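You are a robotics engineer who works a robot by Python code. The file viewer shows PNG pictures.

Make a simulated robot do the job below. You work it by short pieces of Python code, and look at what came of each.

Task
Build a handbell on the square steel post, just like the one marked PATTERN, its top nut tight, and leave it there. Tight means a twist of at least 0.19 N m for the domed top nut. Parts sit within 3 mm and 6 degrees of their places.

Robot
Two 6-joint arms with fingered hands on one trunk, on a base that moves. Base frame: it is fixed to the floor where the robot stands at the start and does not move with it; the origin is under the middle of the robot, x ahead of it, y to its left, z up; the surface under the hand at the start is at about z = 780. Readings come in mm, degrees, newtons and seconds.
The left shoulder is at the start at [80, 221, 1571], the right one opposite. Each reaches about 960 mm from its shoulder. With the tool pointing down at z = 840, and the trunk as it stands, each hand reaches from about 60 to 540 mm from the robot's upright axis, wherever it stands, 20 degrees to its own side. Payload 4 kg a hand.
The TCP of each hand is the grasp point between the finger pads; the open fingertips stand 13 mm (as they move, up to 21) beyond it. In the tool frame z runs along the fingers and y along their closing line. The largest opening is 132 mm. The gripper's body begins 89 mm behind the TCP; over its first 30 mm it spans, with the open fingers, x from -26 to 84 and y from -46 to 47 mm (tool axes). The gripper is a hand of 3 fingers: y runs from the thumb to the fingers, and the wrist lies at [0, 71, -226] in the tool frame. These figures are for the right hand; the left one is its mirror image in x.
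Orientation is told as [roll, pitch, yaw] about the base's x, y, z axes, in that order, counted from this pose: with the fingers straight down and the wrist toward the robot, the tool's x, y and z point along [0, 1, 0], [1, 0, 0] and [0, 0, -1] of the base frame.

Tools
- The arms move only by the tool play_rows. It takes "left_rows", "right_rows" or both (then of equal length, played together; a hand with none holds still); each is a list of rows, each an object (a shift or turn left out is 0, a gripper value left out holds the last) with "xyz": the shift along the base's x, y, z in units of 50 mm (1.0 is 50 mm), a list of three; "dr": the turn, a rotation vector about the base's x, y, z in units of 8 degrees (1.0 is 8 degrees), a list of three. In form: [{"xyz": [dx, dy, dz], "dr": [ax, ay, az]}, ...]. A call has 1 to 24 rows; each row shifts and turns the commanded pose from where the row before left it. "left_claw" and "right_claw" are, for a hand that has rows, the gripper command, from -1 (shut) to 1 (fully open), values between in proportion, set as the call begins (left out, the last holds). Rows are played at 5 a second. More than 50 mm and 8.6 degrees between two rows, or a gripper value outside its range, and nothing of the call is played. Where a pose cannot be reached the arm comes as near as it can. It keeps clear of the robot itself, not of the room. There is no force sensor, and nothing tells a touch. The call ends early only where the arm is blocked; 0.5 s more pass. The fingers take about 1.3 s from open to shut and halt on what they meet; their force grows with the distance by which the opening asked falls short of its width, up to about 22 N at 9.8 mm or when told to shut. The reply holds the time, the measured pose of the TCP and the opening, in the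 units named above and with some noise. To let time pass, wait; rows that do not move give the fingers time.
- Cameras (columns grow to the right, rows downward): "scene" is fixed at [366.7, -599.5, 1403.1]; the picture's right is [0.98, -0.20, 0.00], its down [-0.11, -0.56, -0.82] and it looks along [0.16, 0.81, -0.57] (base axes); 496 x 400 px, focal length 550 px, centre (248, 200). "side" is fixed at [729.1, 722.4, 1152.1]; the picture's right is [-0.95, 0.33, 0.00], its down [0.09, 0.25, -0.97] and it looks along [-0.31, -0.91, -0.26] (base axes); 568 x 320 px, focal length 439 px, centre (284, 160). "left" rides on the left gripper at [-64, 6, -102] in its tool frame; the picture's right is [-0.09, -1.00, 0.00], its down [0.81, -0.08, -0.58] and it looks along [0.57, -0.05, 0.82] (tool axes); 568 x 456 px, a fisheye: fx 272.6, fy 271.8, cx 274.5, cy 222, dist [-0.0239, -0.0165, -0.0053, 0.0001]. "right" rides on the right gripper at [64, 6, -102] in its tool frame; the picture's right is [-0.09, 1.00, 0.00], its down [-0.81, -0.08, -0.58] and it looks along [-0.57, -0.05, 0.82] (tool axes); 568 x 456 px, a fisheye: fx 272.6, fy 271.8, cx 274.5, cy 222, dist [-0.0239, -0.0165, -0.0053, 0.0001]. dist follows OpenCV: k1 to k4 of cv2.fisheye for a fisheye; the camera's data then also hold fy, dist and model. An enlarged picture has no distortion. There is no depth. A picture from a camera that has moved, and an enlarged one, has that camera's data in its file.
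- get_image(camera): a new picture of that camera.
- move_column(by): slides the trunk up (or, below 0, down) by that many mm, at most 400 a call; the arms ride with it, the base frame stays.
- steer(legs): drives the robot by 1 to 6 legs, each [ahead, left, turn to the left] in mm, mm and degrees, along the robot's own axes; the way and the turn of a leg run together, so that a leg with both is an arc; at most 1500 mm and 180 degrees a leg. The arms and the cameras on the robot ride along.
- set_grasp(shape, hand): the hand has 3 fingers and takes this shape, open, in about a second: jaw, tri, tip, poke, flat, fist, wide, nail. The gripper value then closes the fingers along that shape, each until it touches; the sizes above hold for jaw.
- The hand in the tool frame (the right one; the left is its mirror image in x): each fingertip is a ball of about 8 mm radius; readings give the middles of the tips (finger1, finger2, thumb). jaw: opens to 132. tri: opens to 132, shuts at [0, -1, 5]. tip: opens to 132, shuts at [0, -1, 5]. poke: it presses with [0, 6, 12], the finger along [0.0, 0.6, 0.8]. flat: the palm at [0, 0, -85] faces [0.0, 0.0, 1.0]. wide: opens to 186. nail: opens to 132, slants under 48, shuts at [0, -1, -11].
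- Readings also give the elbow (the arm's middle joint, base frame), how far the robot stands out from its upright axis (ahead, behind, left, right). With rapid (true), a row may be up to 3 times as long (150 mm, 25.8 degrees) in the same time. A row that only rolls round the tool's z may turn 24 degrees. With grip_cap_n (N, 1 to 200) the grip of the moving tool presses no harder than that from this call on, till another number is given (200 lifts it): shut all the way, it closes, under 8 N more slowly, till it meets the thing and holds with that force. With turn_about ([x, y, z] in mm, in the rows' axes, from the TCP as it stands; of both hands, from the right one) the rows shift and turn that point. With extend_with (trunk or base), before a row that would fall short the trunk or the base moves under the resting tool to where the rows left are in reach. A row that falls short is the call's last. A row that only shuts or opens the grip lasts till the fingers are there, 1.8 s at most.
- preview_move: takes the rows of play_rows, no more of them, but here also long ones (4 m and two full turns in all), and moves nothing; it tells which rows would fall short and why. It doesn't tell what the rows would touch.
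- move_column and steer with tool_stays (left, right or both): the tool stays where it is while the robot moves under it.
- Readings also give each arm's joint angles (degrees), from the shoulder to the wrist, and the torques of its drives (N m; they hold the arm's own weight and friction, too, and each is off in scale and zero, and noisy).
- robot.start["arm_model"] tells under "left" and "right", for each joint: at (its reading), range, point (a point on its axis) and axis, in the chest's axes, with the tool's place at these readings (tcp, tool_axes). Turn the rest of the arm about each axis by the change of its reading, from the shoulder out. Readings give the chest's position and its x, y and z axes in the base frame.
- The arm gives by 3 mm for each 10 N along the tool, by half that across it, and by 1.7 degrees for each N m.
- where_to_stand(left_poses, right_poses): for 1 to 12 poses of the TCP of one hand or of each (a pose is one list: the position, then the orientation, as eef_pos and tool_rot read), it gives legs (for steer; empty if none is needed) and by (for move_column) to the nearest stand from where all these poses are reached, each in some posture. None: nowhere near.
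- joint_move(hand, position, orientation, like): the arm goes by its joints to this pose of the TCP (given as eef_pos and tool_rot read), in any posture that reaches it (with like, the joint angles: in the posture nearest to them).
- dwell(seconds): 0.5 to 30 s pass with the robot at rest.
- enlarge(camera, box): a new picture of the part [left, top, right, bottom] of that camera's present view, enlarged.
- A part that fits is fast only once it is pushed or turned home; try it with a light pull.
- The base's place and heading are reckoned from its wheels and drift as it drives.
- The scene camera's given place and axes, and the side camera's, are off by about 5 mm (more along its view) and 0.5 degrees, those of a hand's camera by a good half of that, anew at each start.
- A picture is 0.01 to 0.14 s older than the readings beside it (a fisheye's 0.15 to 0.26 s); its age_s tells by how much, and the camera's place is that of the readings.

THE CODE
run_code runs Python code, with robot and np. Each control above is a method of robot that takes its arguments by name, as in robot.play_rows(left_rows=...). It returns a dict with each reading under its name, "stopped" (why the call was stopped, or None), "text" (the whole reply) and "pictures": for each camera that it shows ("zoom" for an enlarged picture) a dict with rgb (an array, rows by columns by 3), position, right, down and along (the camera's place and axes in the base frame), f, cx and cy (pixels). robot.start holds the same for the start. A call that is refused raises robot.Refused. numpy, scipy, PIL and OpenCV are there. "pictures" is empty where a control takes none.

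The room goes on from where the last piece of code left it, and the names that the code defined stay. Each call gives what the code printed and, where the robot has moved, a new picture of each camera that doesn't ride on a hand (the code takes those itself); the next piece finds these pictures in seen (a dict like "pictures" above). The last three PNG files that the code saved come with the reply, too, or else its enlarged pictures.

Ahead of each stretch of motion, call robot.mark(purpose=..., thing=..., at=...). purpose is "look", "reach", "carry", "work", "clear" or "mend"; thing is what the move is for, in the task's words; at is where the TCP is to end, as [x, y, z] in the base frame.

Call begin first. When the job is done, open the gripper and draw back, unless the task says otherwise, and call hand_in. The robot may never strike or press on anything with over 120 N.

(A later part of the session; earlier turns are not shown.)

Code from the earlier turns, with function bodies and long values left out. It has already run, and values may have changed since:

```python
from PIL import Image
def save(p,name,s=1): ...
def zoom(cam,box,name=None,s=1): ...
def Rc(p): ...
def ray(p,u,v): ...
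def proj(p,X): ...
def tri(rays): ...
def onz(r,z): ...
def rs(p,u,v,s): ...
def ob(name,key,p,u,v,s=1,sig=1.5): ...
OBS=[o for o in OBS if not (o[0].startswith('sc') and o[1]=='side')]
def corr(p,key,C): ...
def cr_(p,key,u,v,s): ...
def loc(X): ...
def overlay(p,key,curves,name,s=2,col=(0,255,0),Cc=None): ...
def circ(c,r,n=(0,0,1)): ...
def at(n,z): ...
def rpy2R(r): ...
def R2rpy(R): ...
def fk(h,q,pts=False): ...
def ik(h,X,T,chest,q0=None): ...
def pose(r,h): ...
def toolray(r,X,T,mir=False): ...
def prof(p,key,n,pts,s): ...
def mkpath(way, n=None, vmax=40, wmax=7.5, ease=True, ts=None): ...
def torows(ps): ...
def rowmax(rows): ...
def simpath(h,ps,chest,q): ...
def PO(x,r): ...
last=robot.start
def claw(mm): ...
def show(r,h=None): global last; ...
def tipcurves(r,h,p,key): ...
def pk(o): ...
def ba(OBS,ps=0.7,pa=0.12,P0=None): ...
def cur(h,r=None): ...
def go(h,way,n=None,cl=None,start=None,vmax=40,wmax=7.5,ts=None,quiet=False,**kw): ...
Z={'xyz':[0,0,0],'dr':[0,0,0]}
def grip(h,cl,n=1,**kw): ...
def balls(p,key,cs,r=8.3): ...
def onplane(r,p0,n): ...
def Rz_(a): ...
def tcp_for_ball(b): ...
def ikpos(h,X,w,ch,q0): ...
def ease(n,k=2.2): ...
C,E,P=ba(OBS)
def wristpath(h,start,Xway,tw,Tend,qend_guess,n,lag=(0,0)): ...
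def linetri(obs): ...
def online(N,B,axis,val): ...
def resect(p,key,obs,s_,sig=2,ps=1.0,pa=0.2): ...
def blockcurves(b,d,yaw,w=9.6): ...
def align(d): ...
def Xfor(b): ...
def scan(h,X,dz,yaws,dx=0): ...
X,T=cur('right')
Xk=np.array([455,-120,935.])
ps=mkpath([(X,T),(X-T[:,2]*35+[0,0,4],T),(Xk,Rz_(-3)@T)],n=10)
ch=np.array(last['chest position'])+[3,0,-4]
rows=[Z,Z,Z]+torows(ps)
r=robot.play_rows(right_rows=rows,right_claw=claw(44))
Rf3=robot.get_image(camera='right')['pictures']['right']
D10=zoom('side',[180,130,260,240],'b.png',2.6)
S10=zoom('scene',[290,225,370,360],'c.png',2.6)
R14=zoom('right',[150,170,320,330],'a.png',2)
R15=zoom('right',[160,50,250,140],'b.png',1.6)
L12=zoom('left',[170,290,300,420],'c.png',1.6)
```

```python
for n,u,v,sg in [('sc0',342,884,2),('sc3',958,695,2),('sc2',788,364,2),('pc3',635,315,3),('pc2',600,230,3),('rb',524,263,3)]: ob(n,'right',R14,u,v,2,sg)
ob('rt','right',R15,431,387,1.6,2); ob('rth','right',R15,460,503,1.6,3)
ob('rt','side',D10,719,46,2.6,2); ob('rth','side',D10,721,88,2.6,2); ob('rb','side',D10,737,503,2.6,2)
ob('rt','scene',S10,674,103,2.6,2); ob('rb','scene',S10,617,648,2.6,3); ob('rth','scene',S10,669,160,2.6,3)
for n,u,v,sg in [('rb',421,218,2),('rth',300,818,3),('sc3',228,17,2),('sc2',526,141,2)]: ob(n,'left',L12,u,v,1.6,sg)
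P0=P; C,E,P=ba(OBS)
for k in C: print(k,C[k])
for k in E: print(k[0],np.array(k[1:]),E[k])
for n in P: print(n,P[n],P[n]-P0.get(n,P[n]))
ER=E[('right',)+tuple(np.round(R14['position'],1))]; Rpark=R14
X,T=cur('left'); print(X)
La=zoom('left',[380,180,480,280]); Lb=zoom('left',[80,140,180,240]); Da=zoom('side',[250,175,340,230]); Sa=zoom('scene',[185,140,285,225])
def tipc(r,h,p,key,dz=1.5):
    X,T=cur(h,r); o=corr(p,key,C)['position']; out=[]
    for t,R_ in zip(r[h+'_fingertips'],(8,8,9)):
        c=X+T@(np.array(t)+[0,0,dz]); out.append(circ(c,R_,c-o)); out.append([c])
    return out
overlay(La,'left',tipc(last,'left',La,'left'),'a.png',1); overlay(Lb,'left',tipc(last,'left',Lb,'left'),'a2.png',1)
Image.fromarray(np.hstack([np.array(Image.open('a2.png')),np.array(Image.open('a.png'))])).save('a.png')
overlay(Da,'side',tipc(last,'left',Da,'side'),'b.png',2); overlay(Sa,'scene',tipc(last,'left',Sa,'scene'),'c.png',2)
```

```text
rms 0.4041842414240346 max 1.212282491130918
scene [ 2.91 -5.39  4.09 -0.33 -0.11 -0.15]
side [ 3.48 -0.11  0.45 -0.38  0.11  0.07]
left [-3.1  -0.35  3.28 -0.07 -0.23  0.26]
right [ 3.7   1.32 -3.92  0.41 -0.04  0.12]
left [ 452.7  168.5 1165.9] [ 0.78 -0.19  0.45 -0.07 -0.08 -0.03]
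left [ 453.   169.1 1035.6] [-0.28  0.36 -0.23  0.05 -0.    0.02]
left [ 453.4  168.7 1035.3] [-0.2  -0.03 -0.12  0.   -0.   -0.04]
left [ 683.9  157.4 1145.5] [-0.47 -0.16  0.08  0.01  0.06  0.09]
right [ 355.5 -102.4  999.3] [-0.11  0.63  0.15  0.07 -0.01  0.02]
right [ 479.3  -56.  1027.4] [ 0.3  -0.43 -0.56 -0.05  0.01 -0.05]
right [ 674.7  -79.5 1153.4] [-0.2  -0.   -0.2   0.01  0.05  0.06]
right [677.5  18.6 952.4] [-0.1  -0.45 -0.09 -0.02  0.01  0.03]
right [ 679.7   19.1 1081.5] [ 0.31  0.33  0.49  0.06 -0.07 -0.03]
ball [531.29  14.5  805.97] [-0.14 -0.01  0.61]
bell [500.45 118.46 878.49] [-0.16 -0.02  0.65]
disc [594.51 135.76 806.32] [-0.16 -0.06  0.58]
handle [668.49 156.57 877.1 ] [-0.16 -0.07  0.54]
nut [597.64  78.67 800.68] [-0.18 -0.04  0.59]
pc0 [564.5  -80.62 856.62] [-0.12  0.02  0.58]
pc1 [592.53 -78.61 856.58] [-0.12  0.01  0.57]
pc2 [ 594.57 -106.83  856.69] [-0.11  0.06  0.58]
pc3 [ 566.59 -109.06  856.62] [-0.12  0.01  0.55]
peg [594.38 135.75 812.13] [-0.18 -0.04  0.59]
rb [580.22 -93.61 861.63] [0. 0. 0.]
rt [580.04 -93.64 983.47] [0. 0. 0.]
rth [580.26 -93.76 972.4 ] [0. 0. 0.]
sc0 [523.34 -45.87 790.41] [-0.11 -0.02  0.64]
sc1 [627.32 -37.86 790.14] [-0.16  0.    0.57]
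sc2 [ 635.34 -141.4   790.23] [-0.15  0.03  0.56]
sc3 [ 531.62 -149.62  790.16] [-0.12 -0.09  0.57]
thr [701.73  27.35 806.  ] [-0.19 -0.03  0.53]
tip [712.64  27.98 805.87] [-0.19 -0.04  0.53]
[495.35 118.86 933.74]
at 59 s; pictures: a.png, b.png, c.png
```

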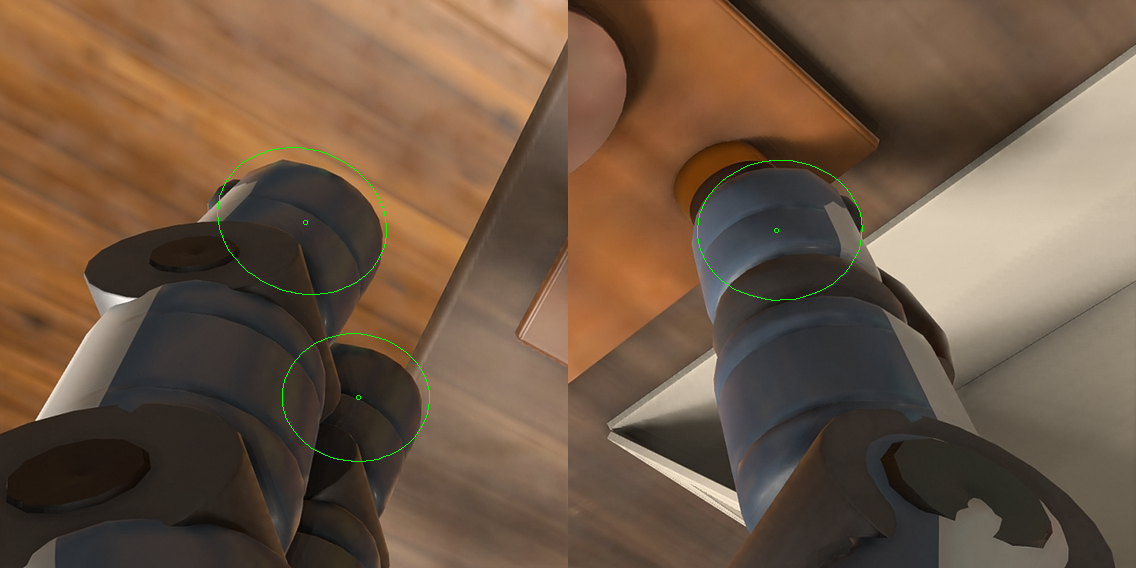

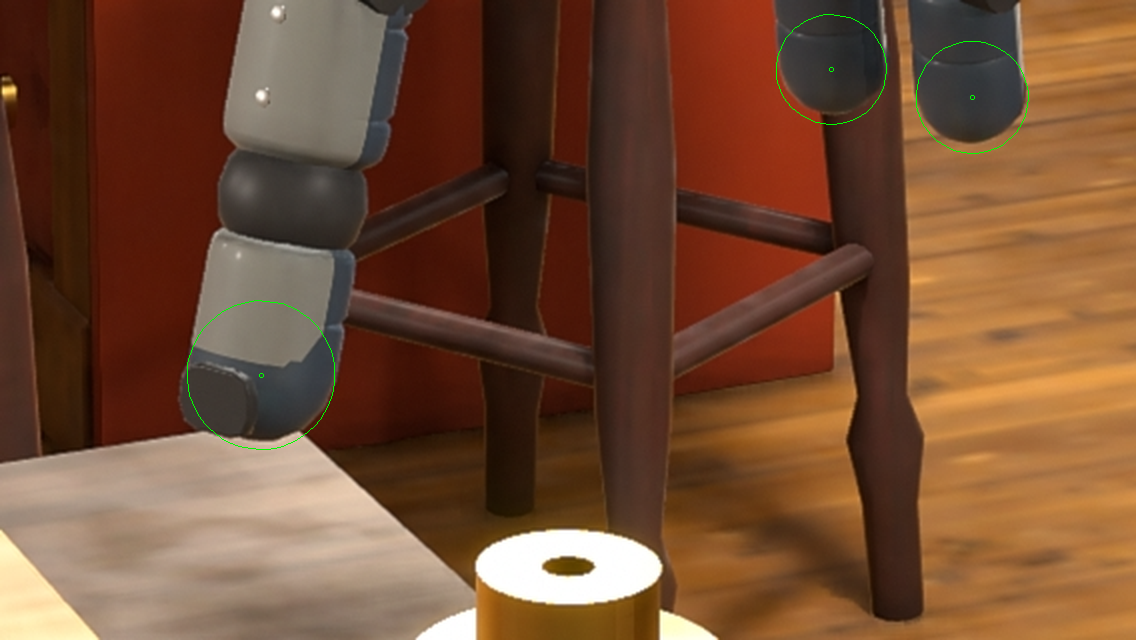

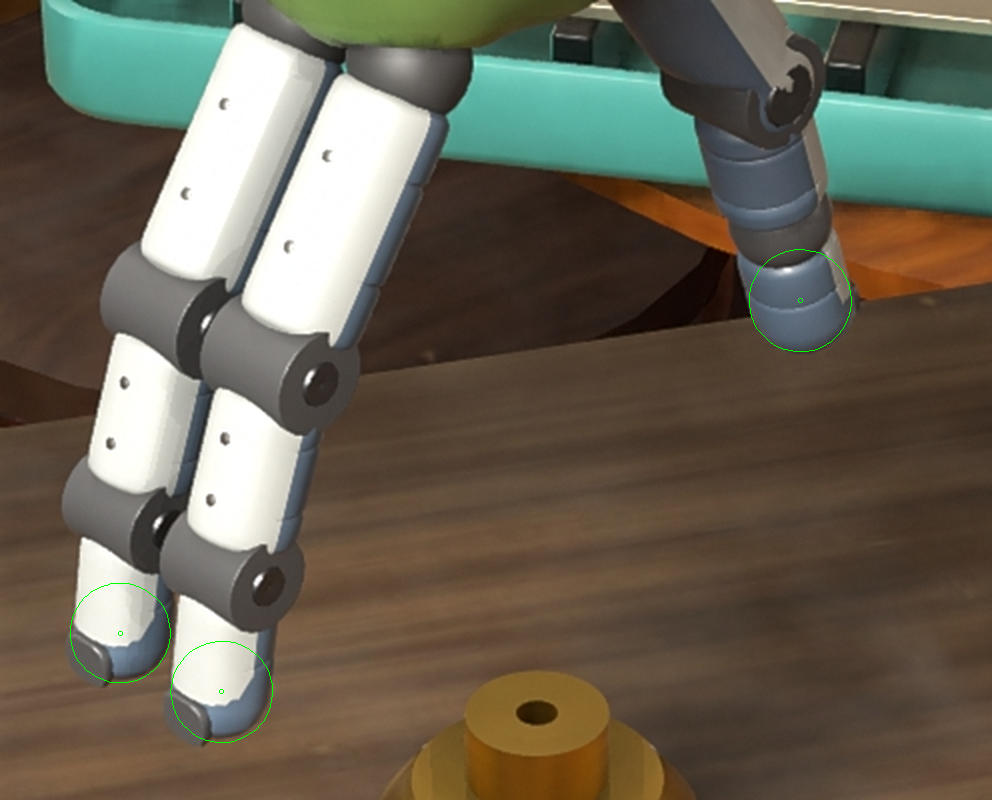

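```python
YL=-145
Tl=rpy2R([0,0,YL]); tgt=np.r_[P['bell'][:2],880.0]-2*Tl[:,1]; print(tgt)
robot.mark(purpose='reach',thing='bell',at=[float(v) for v in tgt])
r=go('left',[(tgt+[0,0,25],Tl),(tgt,Tl)],n=9,cl=claw(40),start=(np.array([495.7,118.6,934.1]),pose(last,'left')[1]))
print(cur('left')[0])
La=zoom('left',[200,130,350,280],'a.png',1.7); Da=zoom('side',[265,200,325,240],'b.png',2); Sa=zoom('scene',[208,190,268,240],'c.png',2)
```

```text
[502.09 119.6  880.  ]
(np.float64(7.807783012482624), np.float64(0.06353263429945272), 9)
t 62.0 stopped None chest [2.2, -0.7, 1441.9] base [1.6, 1.1, -0.1]
left [502.0, 120.3, 879.6] [-0.1, -0.3, -144.8] gap 39.6 [[-11.9, 27.2, 5.0], [12.8, 28.0, 4.4], [-0.4, -29.1, 4.1]] 
   q [-21.1, 1.6, 0.0, 101.2, -32.7, -79.9, -124.5] tau [0.8, 10.17, -0.27, 7.49, -0.4, 0.44, -0.06]
[501.68 120.1  879.63]
at 62 s; pictures: scene, side, a.png, b.png, c.png
```

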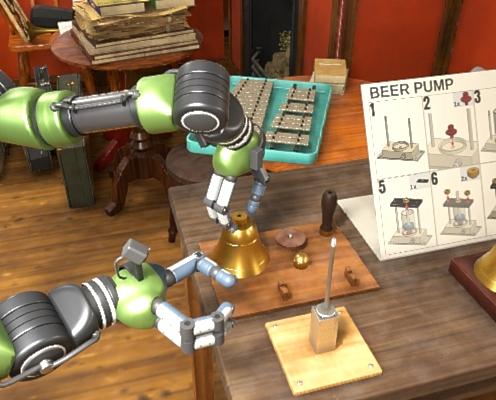

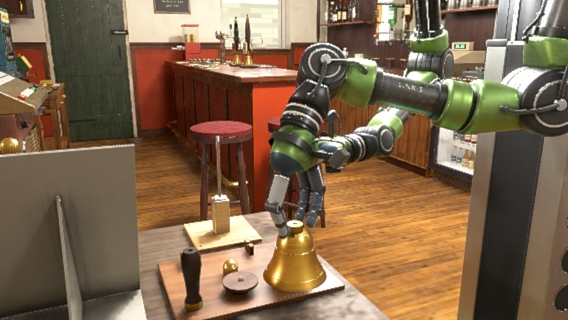

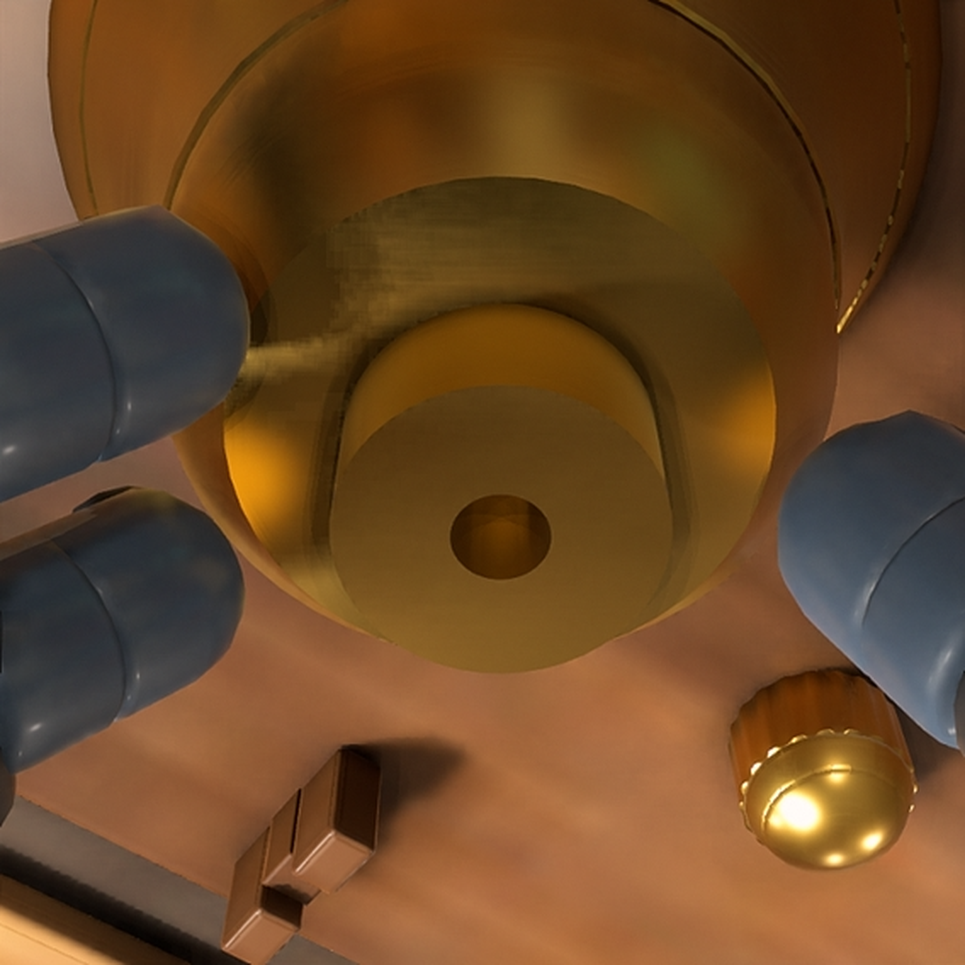

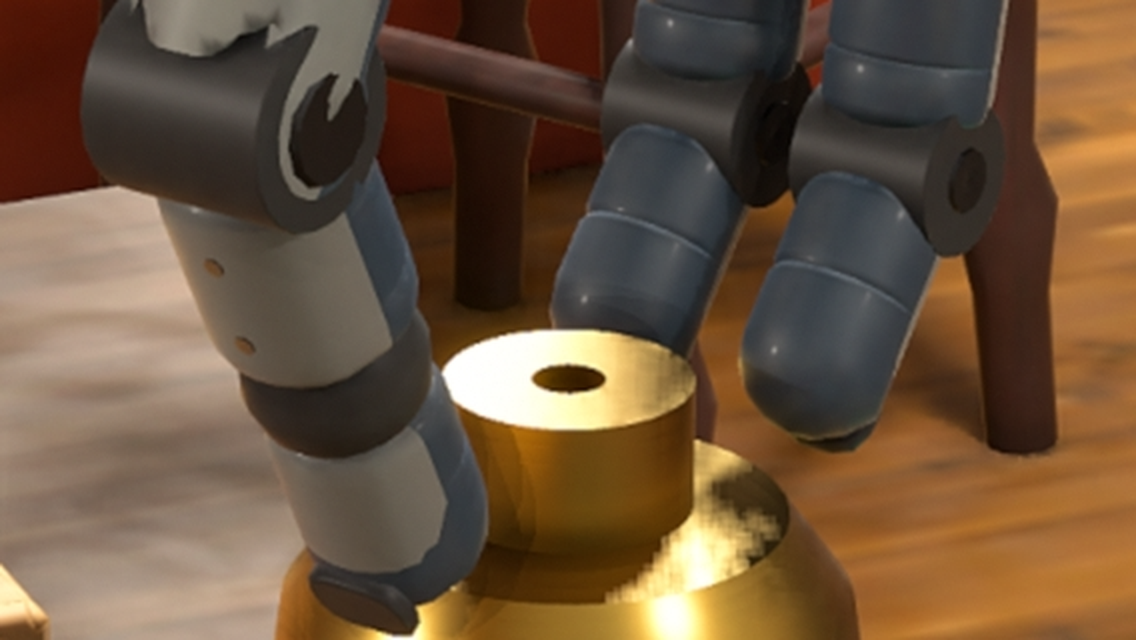

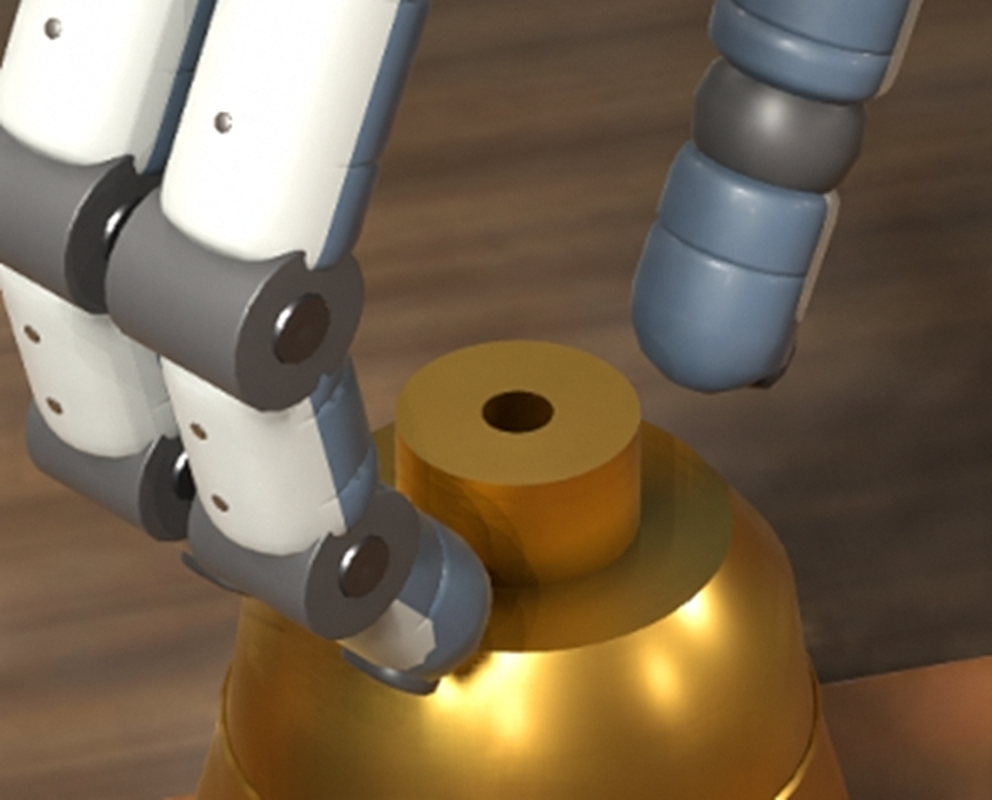

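```python
X,T=cur('left')
h_=tri([cr_(La,'left',500,537,1.7),cr_(Da,'side',569,378,2),cr_(Sa,'scene',518,412,2)])
fa=tri([cr_(La,'left',137,322,1.7),cr_(Da,'side',817,362,2)])
fb=tri([cr_(La,'left',142,597,1.7),cr_(Sa,'scene',417,605,2),cr_(Da,'side',627,303,2)])
th=tri([cr_(La,'left',893,530,1.7),cr_(Sa,'scene',712,312,2),cr_(Da,'side',397,515,2)])
for f in (h_,fa,fb,th): print(f,T.T@(f[0]-X))
cb=lambda z,r:circ(np.r_[h_[0][:2],z],r)
cur_=[cb(h_[0][2],12.2),cb(h_[0][2]-13,12.2),cb(h_[0][2]-13,22),cb(h_[0][2],3.6)]
overlay(Da,'side',cur_+balls(Da,'side',[fa[0],fb[0],th[0]],8),'b.png',2); overlay(La,'left',cur_+balls(La,'left',[fa[0],fb[0],th[0]],8),'a.png',1.7)
```

```text
(array([500.88, 117.98, 878.82]), array([1.05, 0.88, 0.21])) [1.27 1.87 0.81]
(array([472.18, 112.44, 874.24]), array([0.83, 0.83])) [-10.73  28.49   5.56]
(array([485.57,  93.44, 874.88]), array([0.74, 0.24, 0.89])) [12.51 28.5   4.87]
(array([524.69, 135.94, 875.2 ]), array([0.69, 0.09, 0.66])) [  0.33 -27.96   4.28]
at 62 s; pictures: b.png, a.png
```

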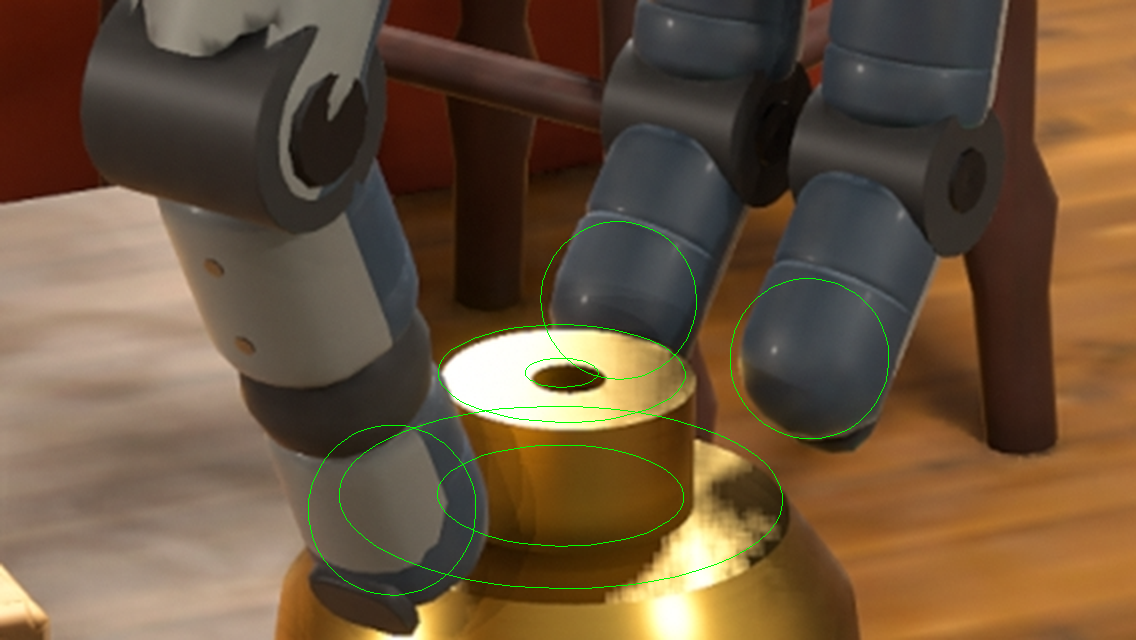

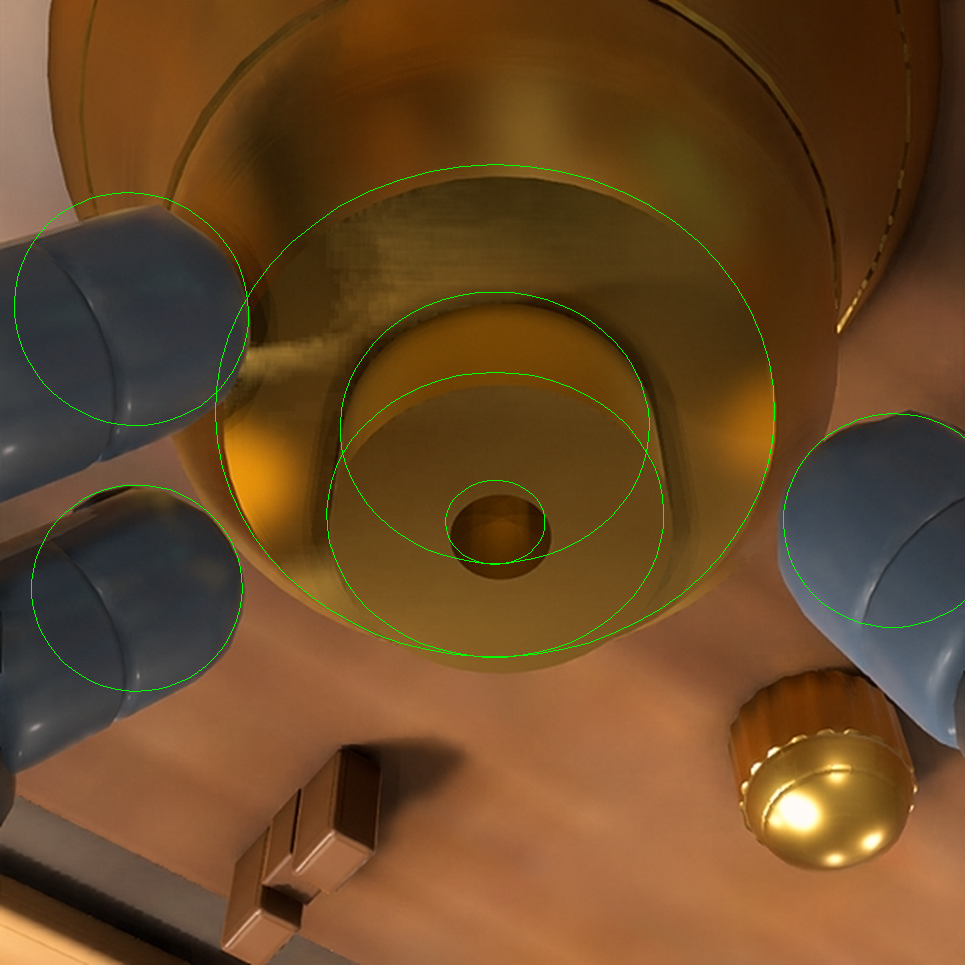

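```python
robot.mark(purpose='reach',thing='bell',at=[502,120,879.5])
r=grip('left',-1,n=4,grip_cap_n=18)
La=zoom('left',[190,110,360,280],'a.png',1.6)
robot.mark(purpose='carry',thing='bell',at=[502,120,890])
X,T=cur('left')
r=go('left',[(X+[0,0,10],T)],n=3,start=(X,T))
Lb=zoom('left',[190,110,360,280],'b.png',1.6); Da=zoom('side',[245,205,345,300],'c.png',2.4)
```

```text
t 63.8 stopped None chest [2.0, -0.6, 1441.9] base [1.6, 1.1, -0.1]
left [502.1, 120.4, 880.2] [0.0, -0.3, -144.7] gap 17.0 [[-12.4, 13.9, 5.1], [12.4, 17.0, 5.4], [-0.3, -16.0, 3.3]] 
   q [-21.0, 1.6, 0.0, 101.2, -32.7, -79.8, -124.5] tau [0.22, 10.82, -0.14, 7.2, -0.42, 0.55, -0.06]
(np.float64(5.517241379310349), np.float64(0.0), 3)
t 65.0 stopped None chest [2.4, -0.6, 1440.7] base [1.6, 1.1, -0.1]
left [501.6, 119.5, 889.3] [-0.1, -0.3, -144.8] gap 15.7 [[-12.4, 13.9, 5.1], [12.4, 17.0, 5.4], [-0.3, -16.0, 3.3]] 
   q [-21.1, 1.7, 0.0, 102.8, -32.6, -81.3, -125.3] tau [0.43, 12.14, -0.46, 8.88, -0.7, 0.46, 0.03]
at 65 s; pictures: scene, side, a.png, b.png, c.png
```

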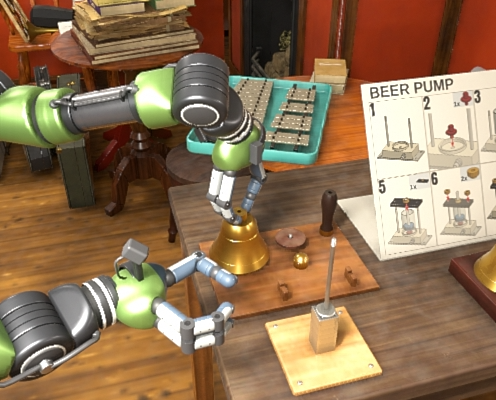

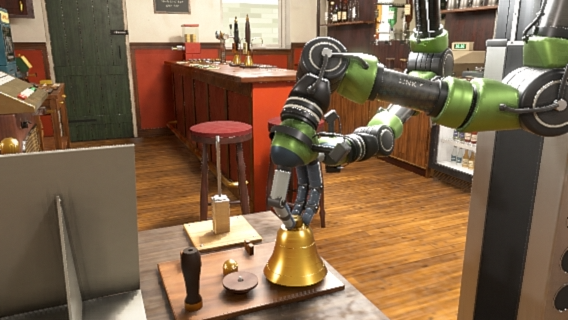

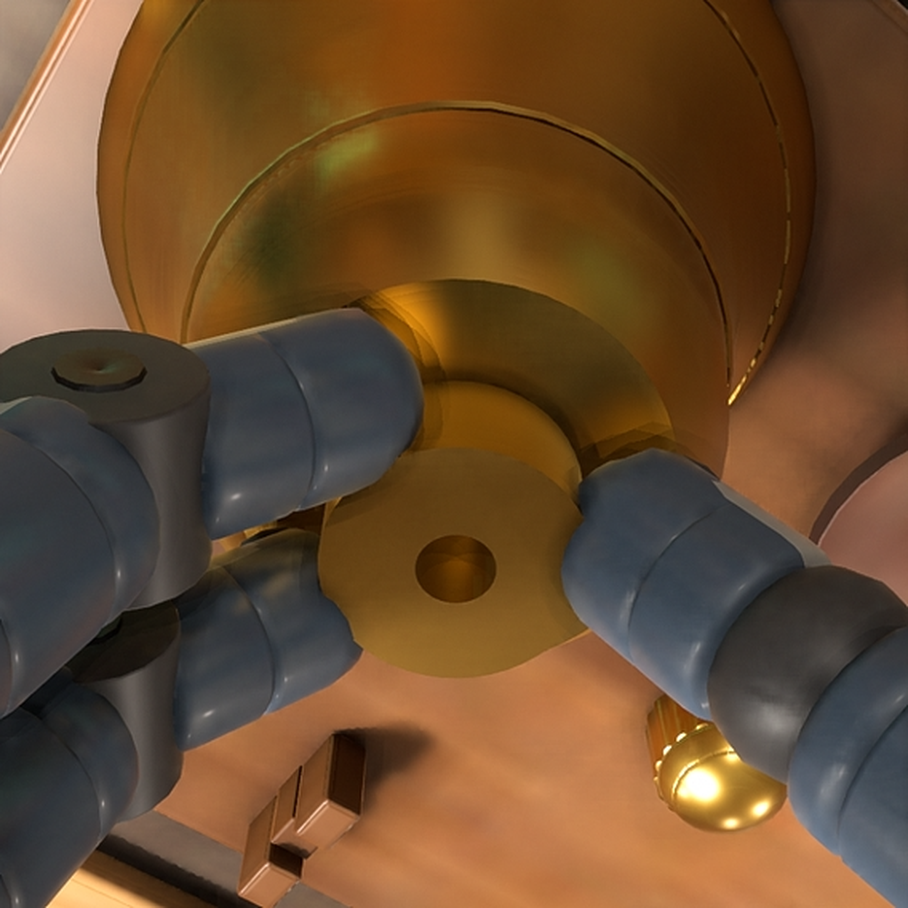

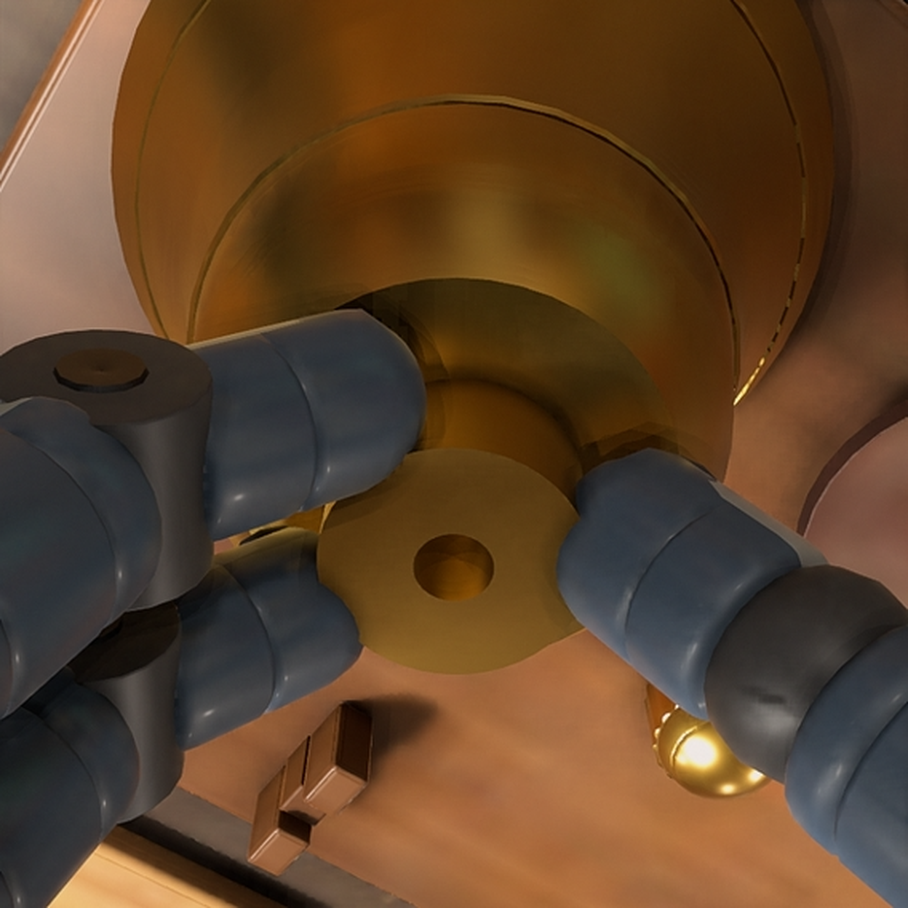

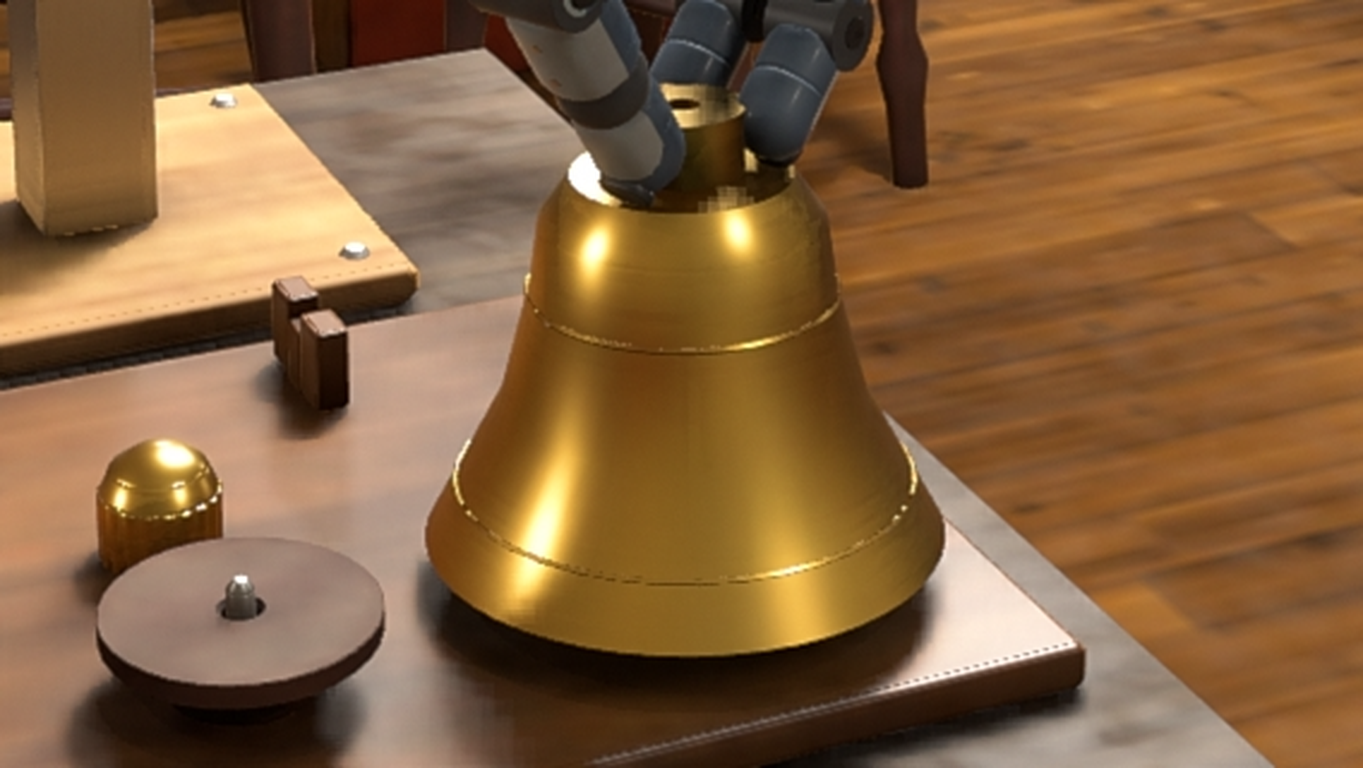

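```python
X,T=cur('left')
hb=tri([cr_(Lb,'left',454,567,1.6),cr_(Da,'side',682,104,2.4)]); print(hb,T.T@(hb[0]-X))
off=np.r_[(hb[0]-X)[:2],0]; Xt=np.r_[P['rt'][:2],1022]-off; print(Xt)
way=[(X+[2,-6,85],T),(np.array([530,40,1068.]),T),(np.array([560,-40,1094.]),T),(Xt+[-2,6,66],T),(Xt+[0,0,35],T),(Xt,T)]
ps=mkpath([(X,T)]+way,n=24,ts=[0,95,215,305,365,420,480]); rows=torows(ps); print(rowmax(rows))
ch=np.array(last['chest position'])+[3,0,-4]; q=simpath('left',ps[::2],ch,last['left_joint angles'])
for x_,_ in ps:
    c=x_+off; 
    if np.linalg.norm(c[:2]-P['rt'][:2])<70 : print(np.linalg.norm(c[:2]-P['rt'][:2]).round(0),(c[2]-92-983.5).round(0),end=' | ')
```

```text
(array([500.21, 117.14, 887.88]), array([0.29, 0.29])) [2.38 2.37 1.46]
[ 580.61  -90.33 1022.  ]
(np.float64(24.938698591524066), np.float64(0.0), 24)
[501. 120. 889.] [  -0.   -0. -145.] [ -21.    2.    0.  103.  -32.  -82. -126.] 0.0
[501. 120. 911.] [  -0.   -0. -145.] [ -21.    2.    0.  106.  -32.  -85. -128.] 0.0
[502. 117. 951.] [  -0.   -0. -145.] [ -21.    4.    0.  111.  -32.  -90. -131.] 0.0
[504. 111. 988.] [  -0.   -0. -145.] [ -22.    7.    0.  114.  -33.  -96. -134.] 0.0
[ 513.   87. 1027.] [  -0.   -0. -145.] [ -25.   12.    0.  114.  -34. -102. -135.] 0.0
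[ 525.   53. 1059.] [  -0.   -0. -145.] [ -28.   18.    0.  112.  -36. -106. -135.] 0.0
[ 538.   18. 1079.] [  -0.   -0. -145.] [ -31.   24.    0.  107.  -38. -108. -133.] 0.0
[ 553.  -22. 1092.] [  -0.   -0. -145.] [ -34.   29.    0.  100.  -39. -109. -131.] 0.0
[ 569.  -60. 1093.] [  -0.   -0. -145.] [ -37.   34.    0.   92.  -39. -107. -127.] 0.0
[ 579.  -85. 1086.] [  -0.   -0. -145.] [ -38.   36.    0.   86.  -39. -105. -124.] 0.0
[ 581.  -90. 1060.] [  -0.   -0. -145.] [ -38.   35.    0.   83.  -39. -102. -121.] 0.0
[ 581.  -90. 1035.] [  -0.   -0. -145.] [ -38.   34.    0.   81.  -38. -100. -119.] 0.0
[ 581.  -90. 1022.] [  -0.   -0. -145.] [ -38.   33.    0.   80.  -38.  -98. -118.] 0.0
53.0 18.0 | 32.0 17.0 | 13.0 15.0 | 5.0 11.0 | 2.0 -1.0 | 0.0 -15.0 | 0.0 -28.0 | 0.0 -41.0 | 0.0 -50.0 | 0.0 -54.0 |
at 65 s; pictures: none, as the robot has not moved
```

```python
robot.mark(purpose='carry',thing='bell',at=[float(v) for v in Xt])
r=robot.play_rows(left_rows=rows); show(r)
Lb=zoom('left',[190,110,360,280]); save(Lb,'d.png',1.6)
Da=zoom('side',[175,105,265,180],'a.png',2.4); Sa=zoom('scene',[280,195,385,305],'b.png',2.4); Ra=zoom('right',[110,10,290,190],'c.png',2)
```

```text
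t 71.2 stopped None chest [3.4, -2.0, 1442.0] base [1.6, 1.1, -0.1]
left [582.3, -90.7, 1022.0] [-0.1, -0.2, -144.8] gap 15.5 [[-12.4, 13.0, 5.4], [12.4, 16.8, 5.0], [0.0, -16.4, 3.7]] 
   q [-38.4, 33.0, 0.0, 80.6, -38.4, -98.2, -117.4] tau [0.07, 21.17, -0.18, 9.08, -0.81, 0.34, 0.03]
right [454.4, -120.2, 933.0] [89.0, -0.5, -103.6] gap 44.3 [[12.1, 30.4, -10.8], [-11.8, 30.5, -10.7], [-0.6, -30.5, -12.2]] 
   q [-31.8, -28.6, 0.0, 98.0, 15.5, 20.2, 75.7] tau [0.42, -0.92, -0.25, 6.45, -0.32, 1.22, -0.07]
at 71 s; pictures: scene, side, a.png, b.png, c.png
```

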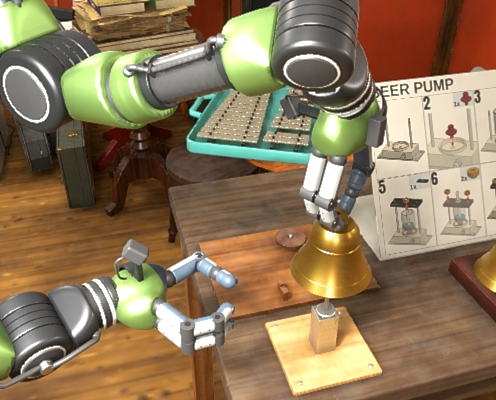

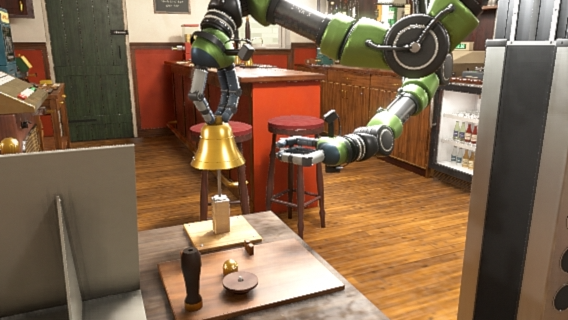

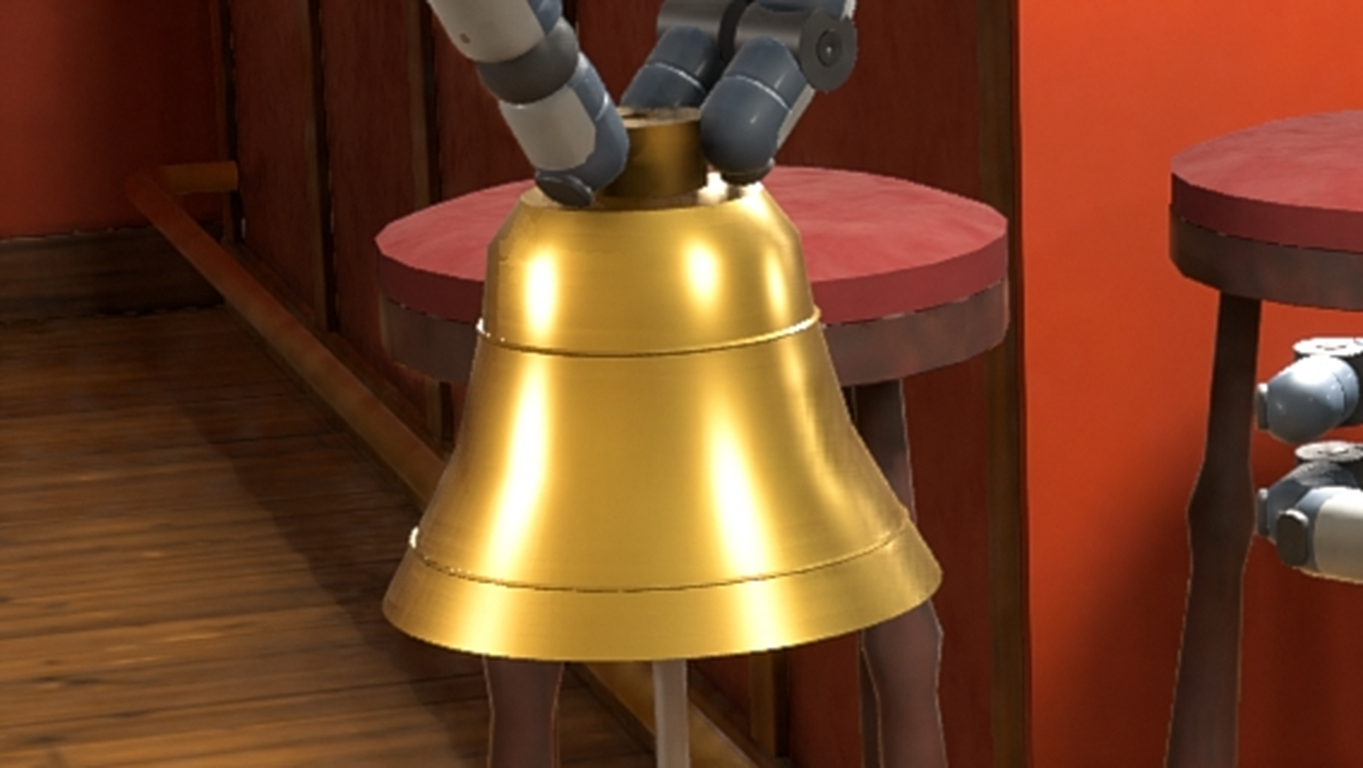

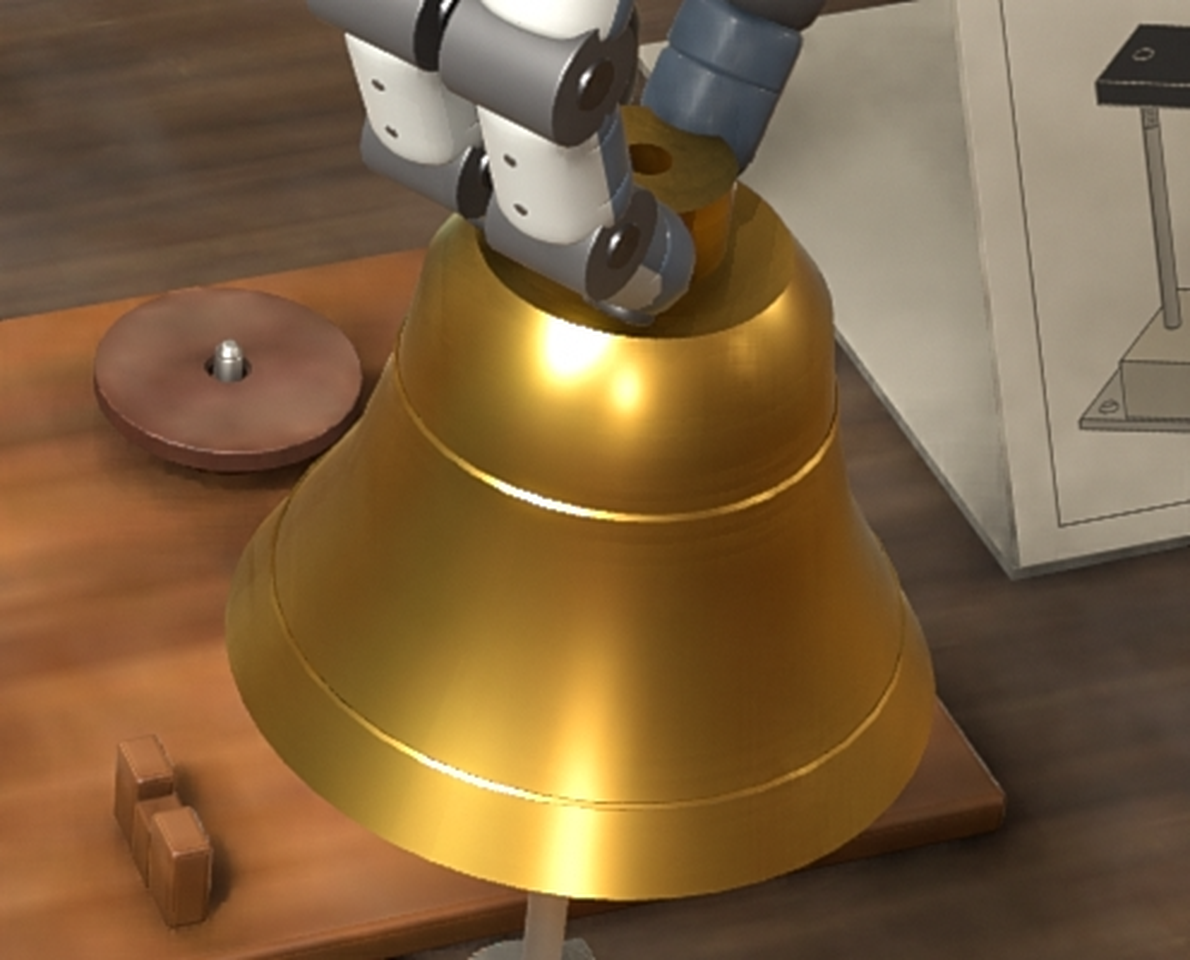

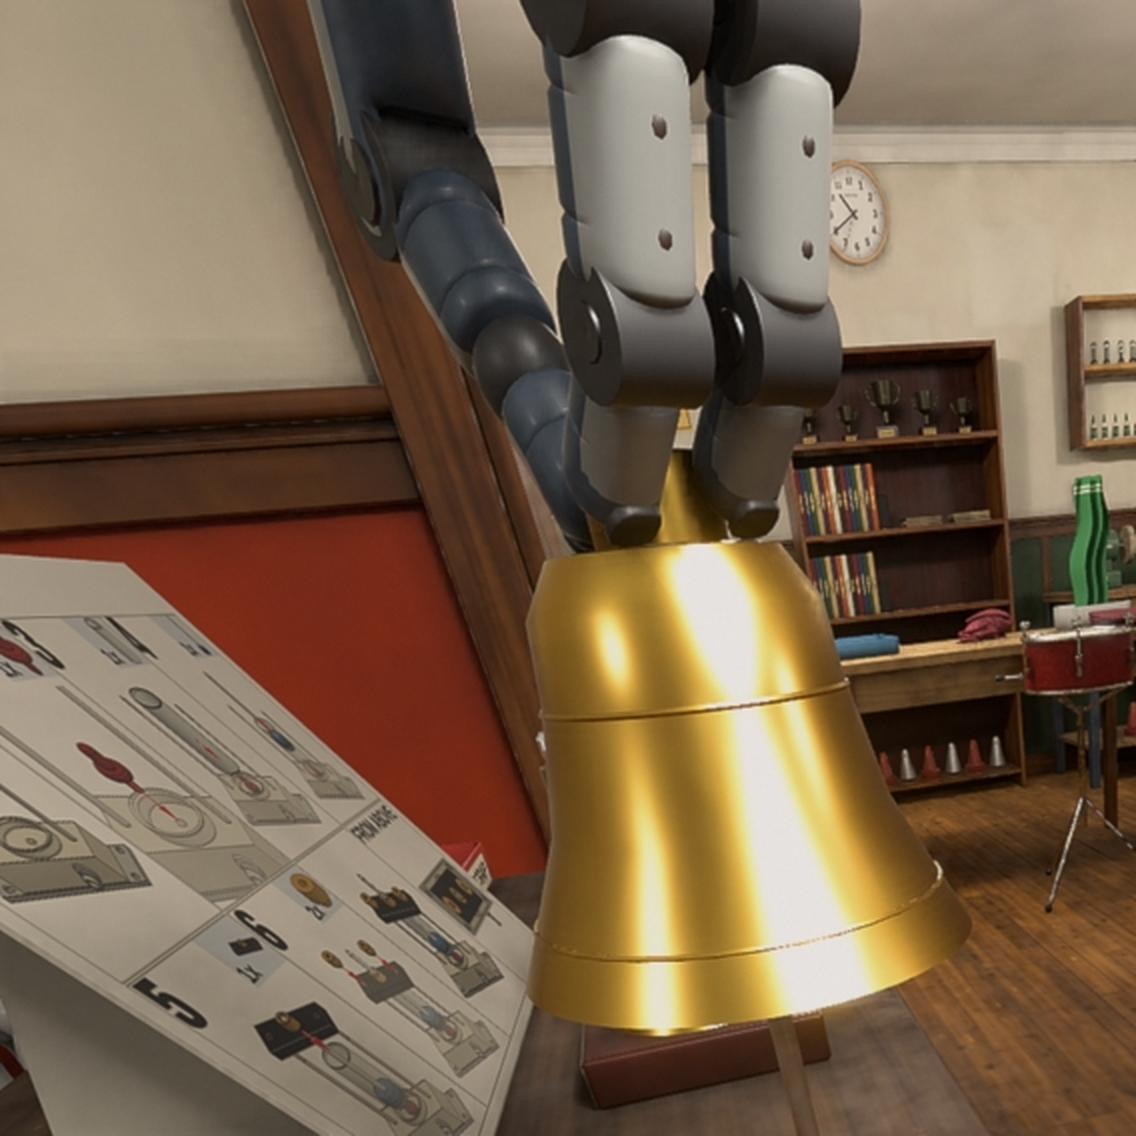

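```python
Rb_=zoom('right',[150,170,320,330],'a.png',2)
save(Lb,'b.png',1.6)
```

```text
at 71 s; pictures: a.png, b.png
```

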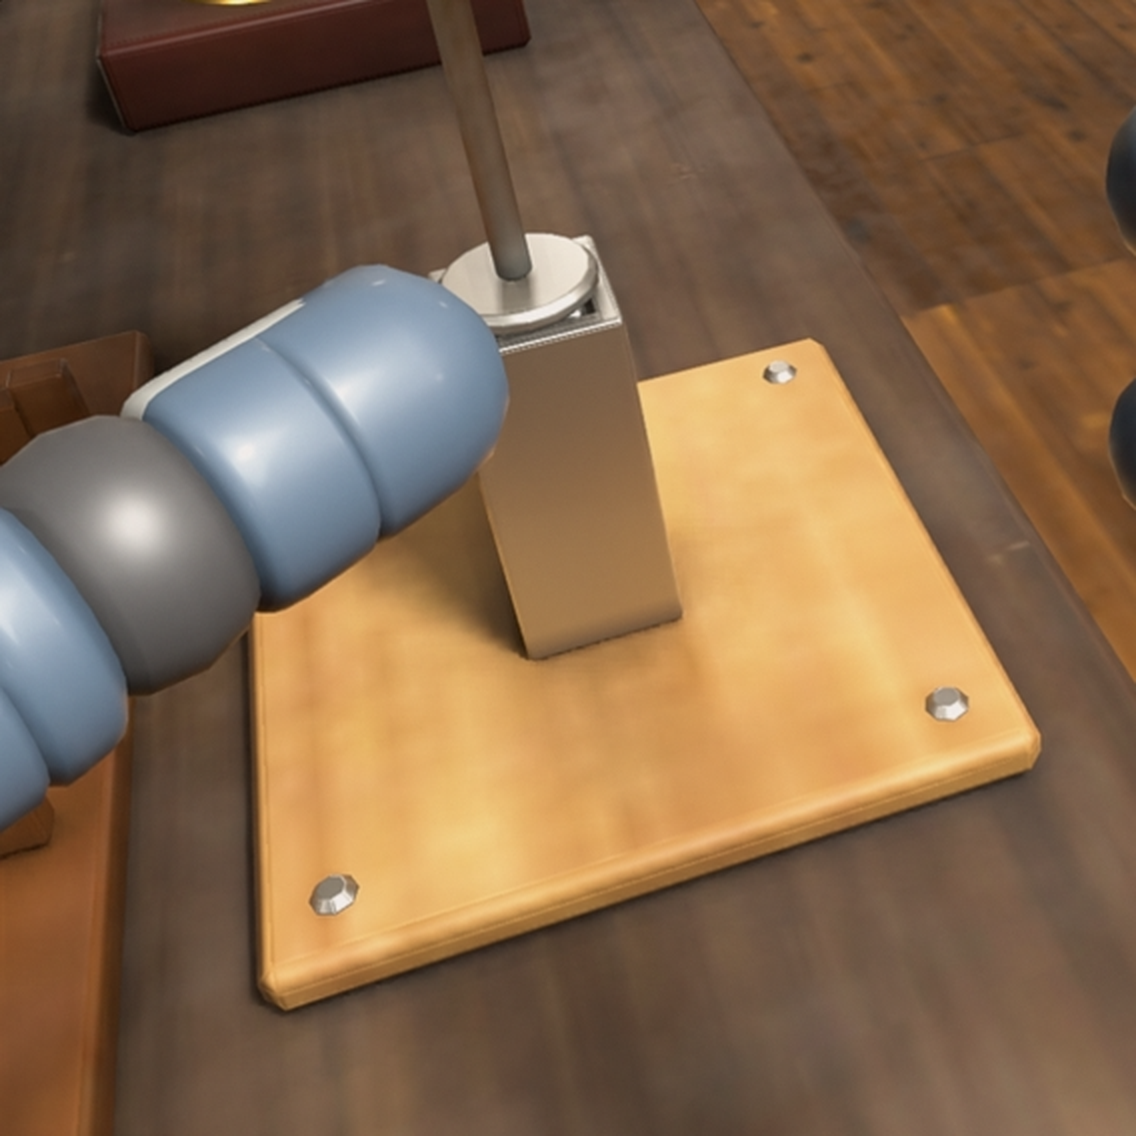

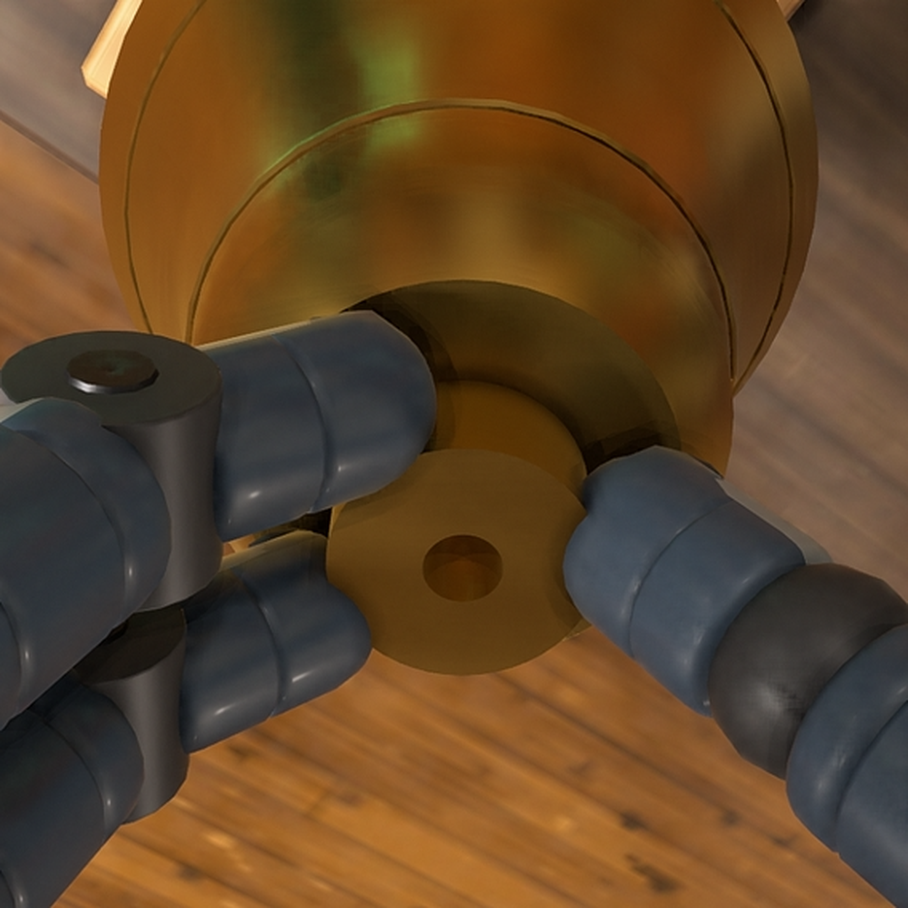

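```python
Rq=resect(Rb_,'right',[('sc0',333,889),('sc3',947,698),('sc2',779,368),('pc3',623,322),('pc2',590,237),('rb',513,270)],2)
save(Ra,'a.png',2); save(Da,'b.png',2.4); save(Sa,'c.png',2.4)
```

```text
right resect [ 0.37 -0.07 -1.41  0.07  0.03 -0.14] 0.9
at 71 s; pictures: a.png, b.png, c.png
```

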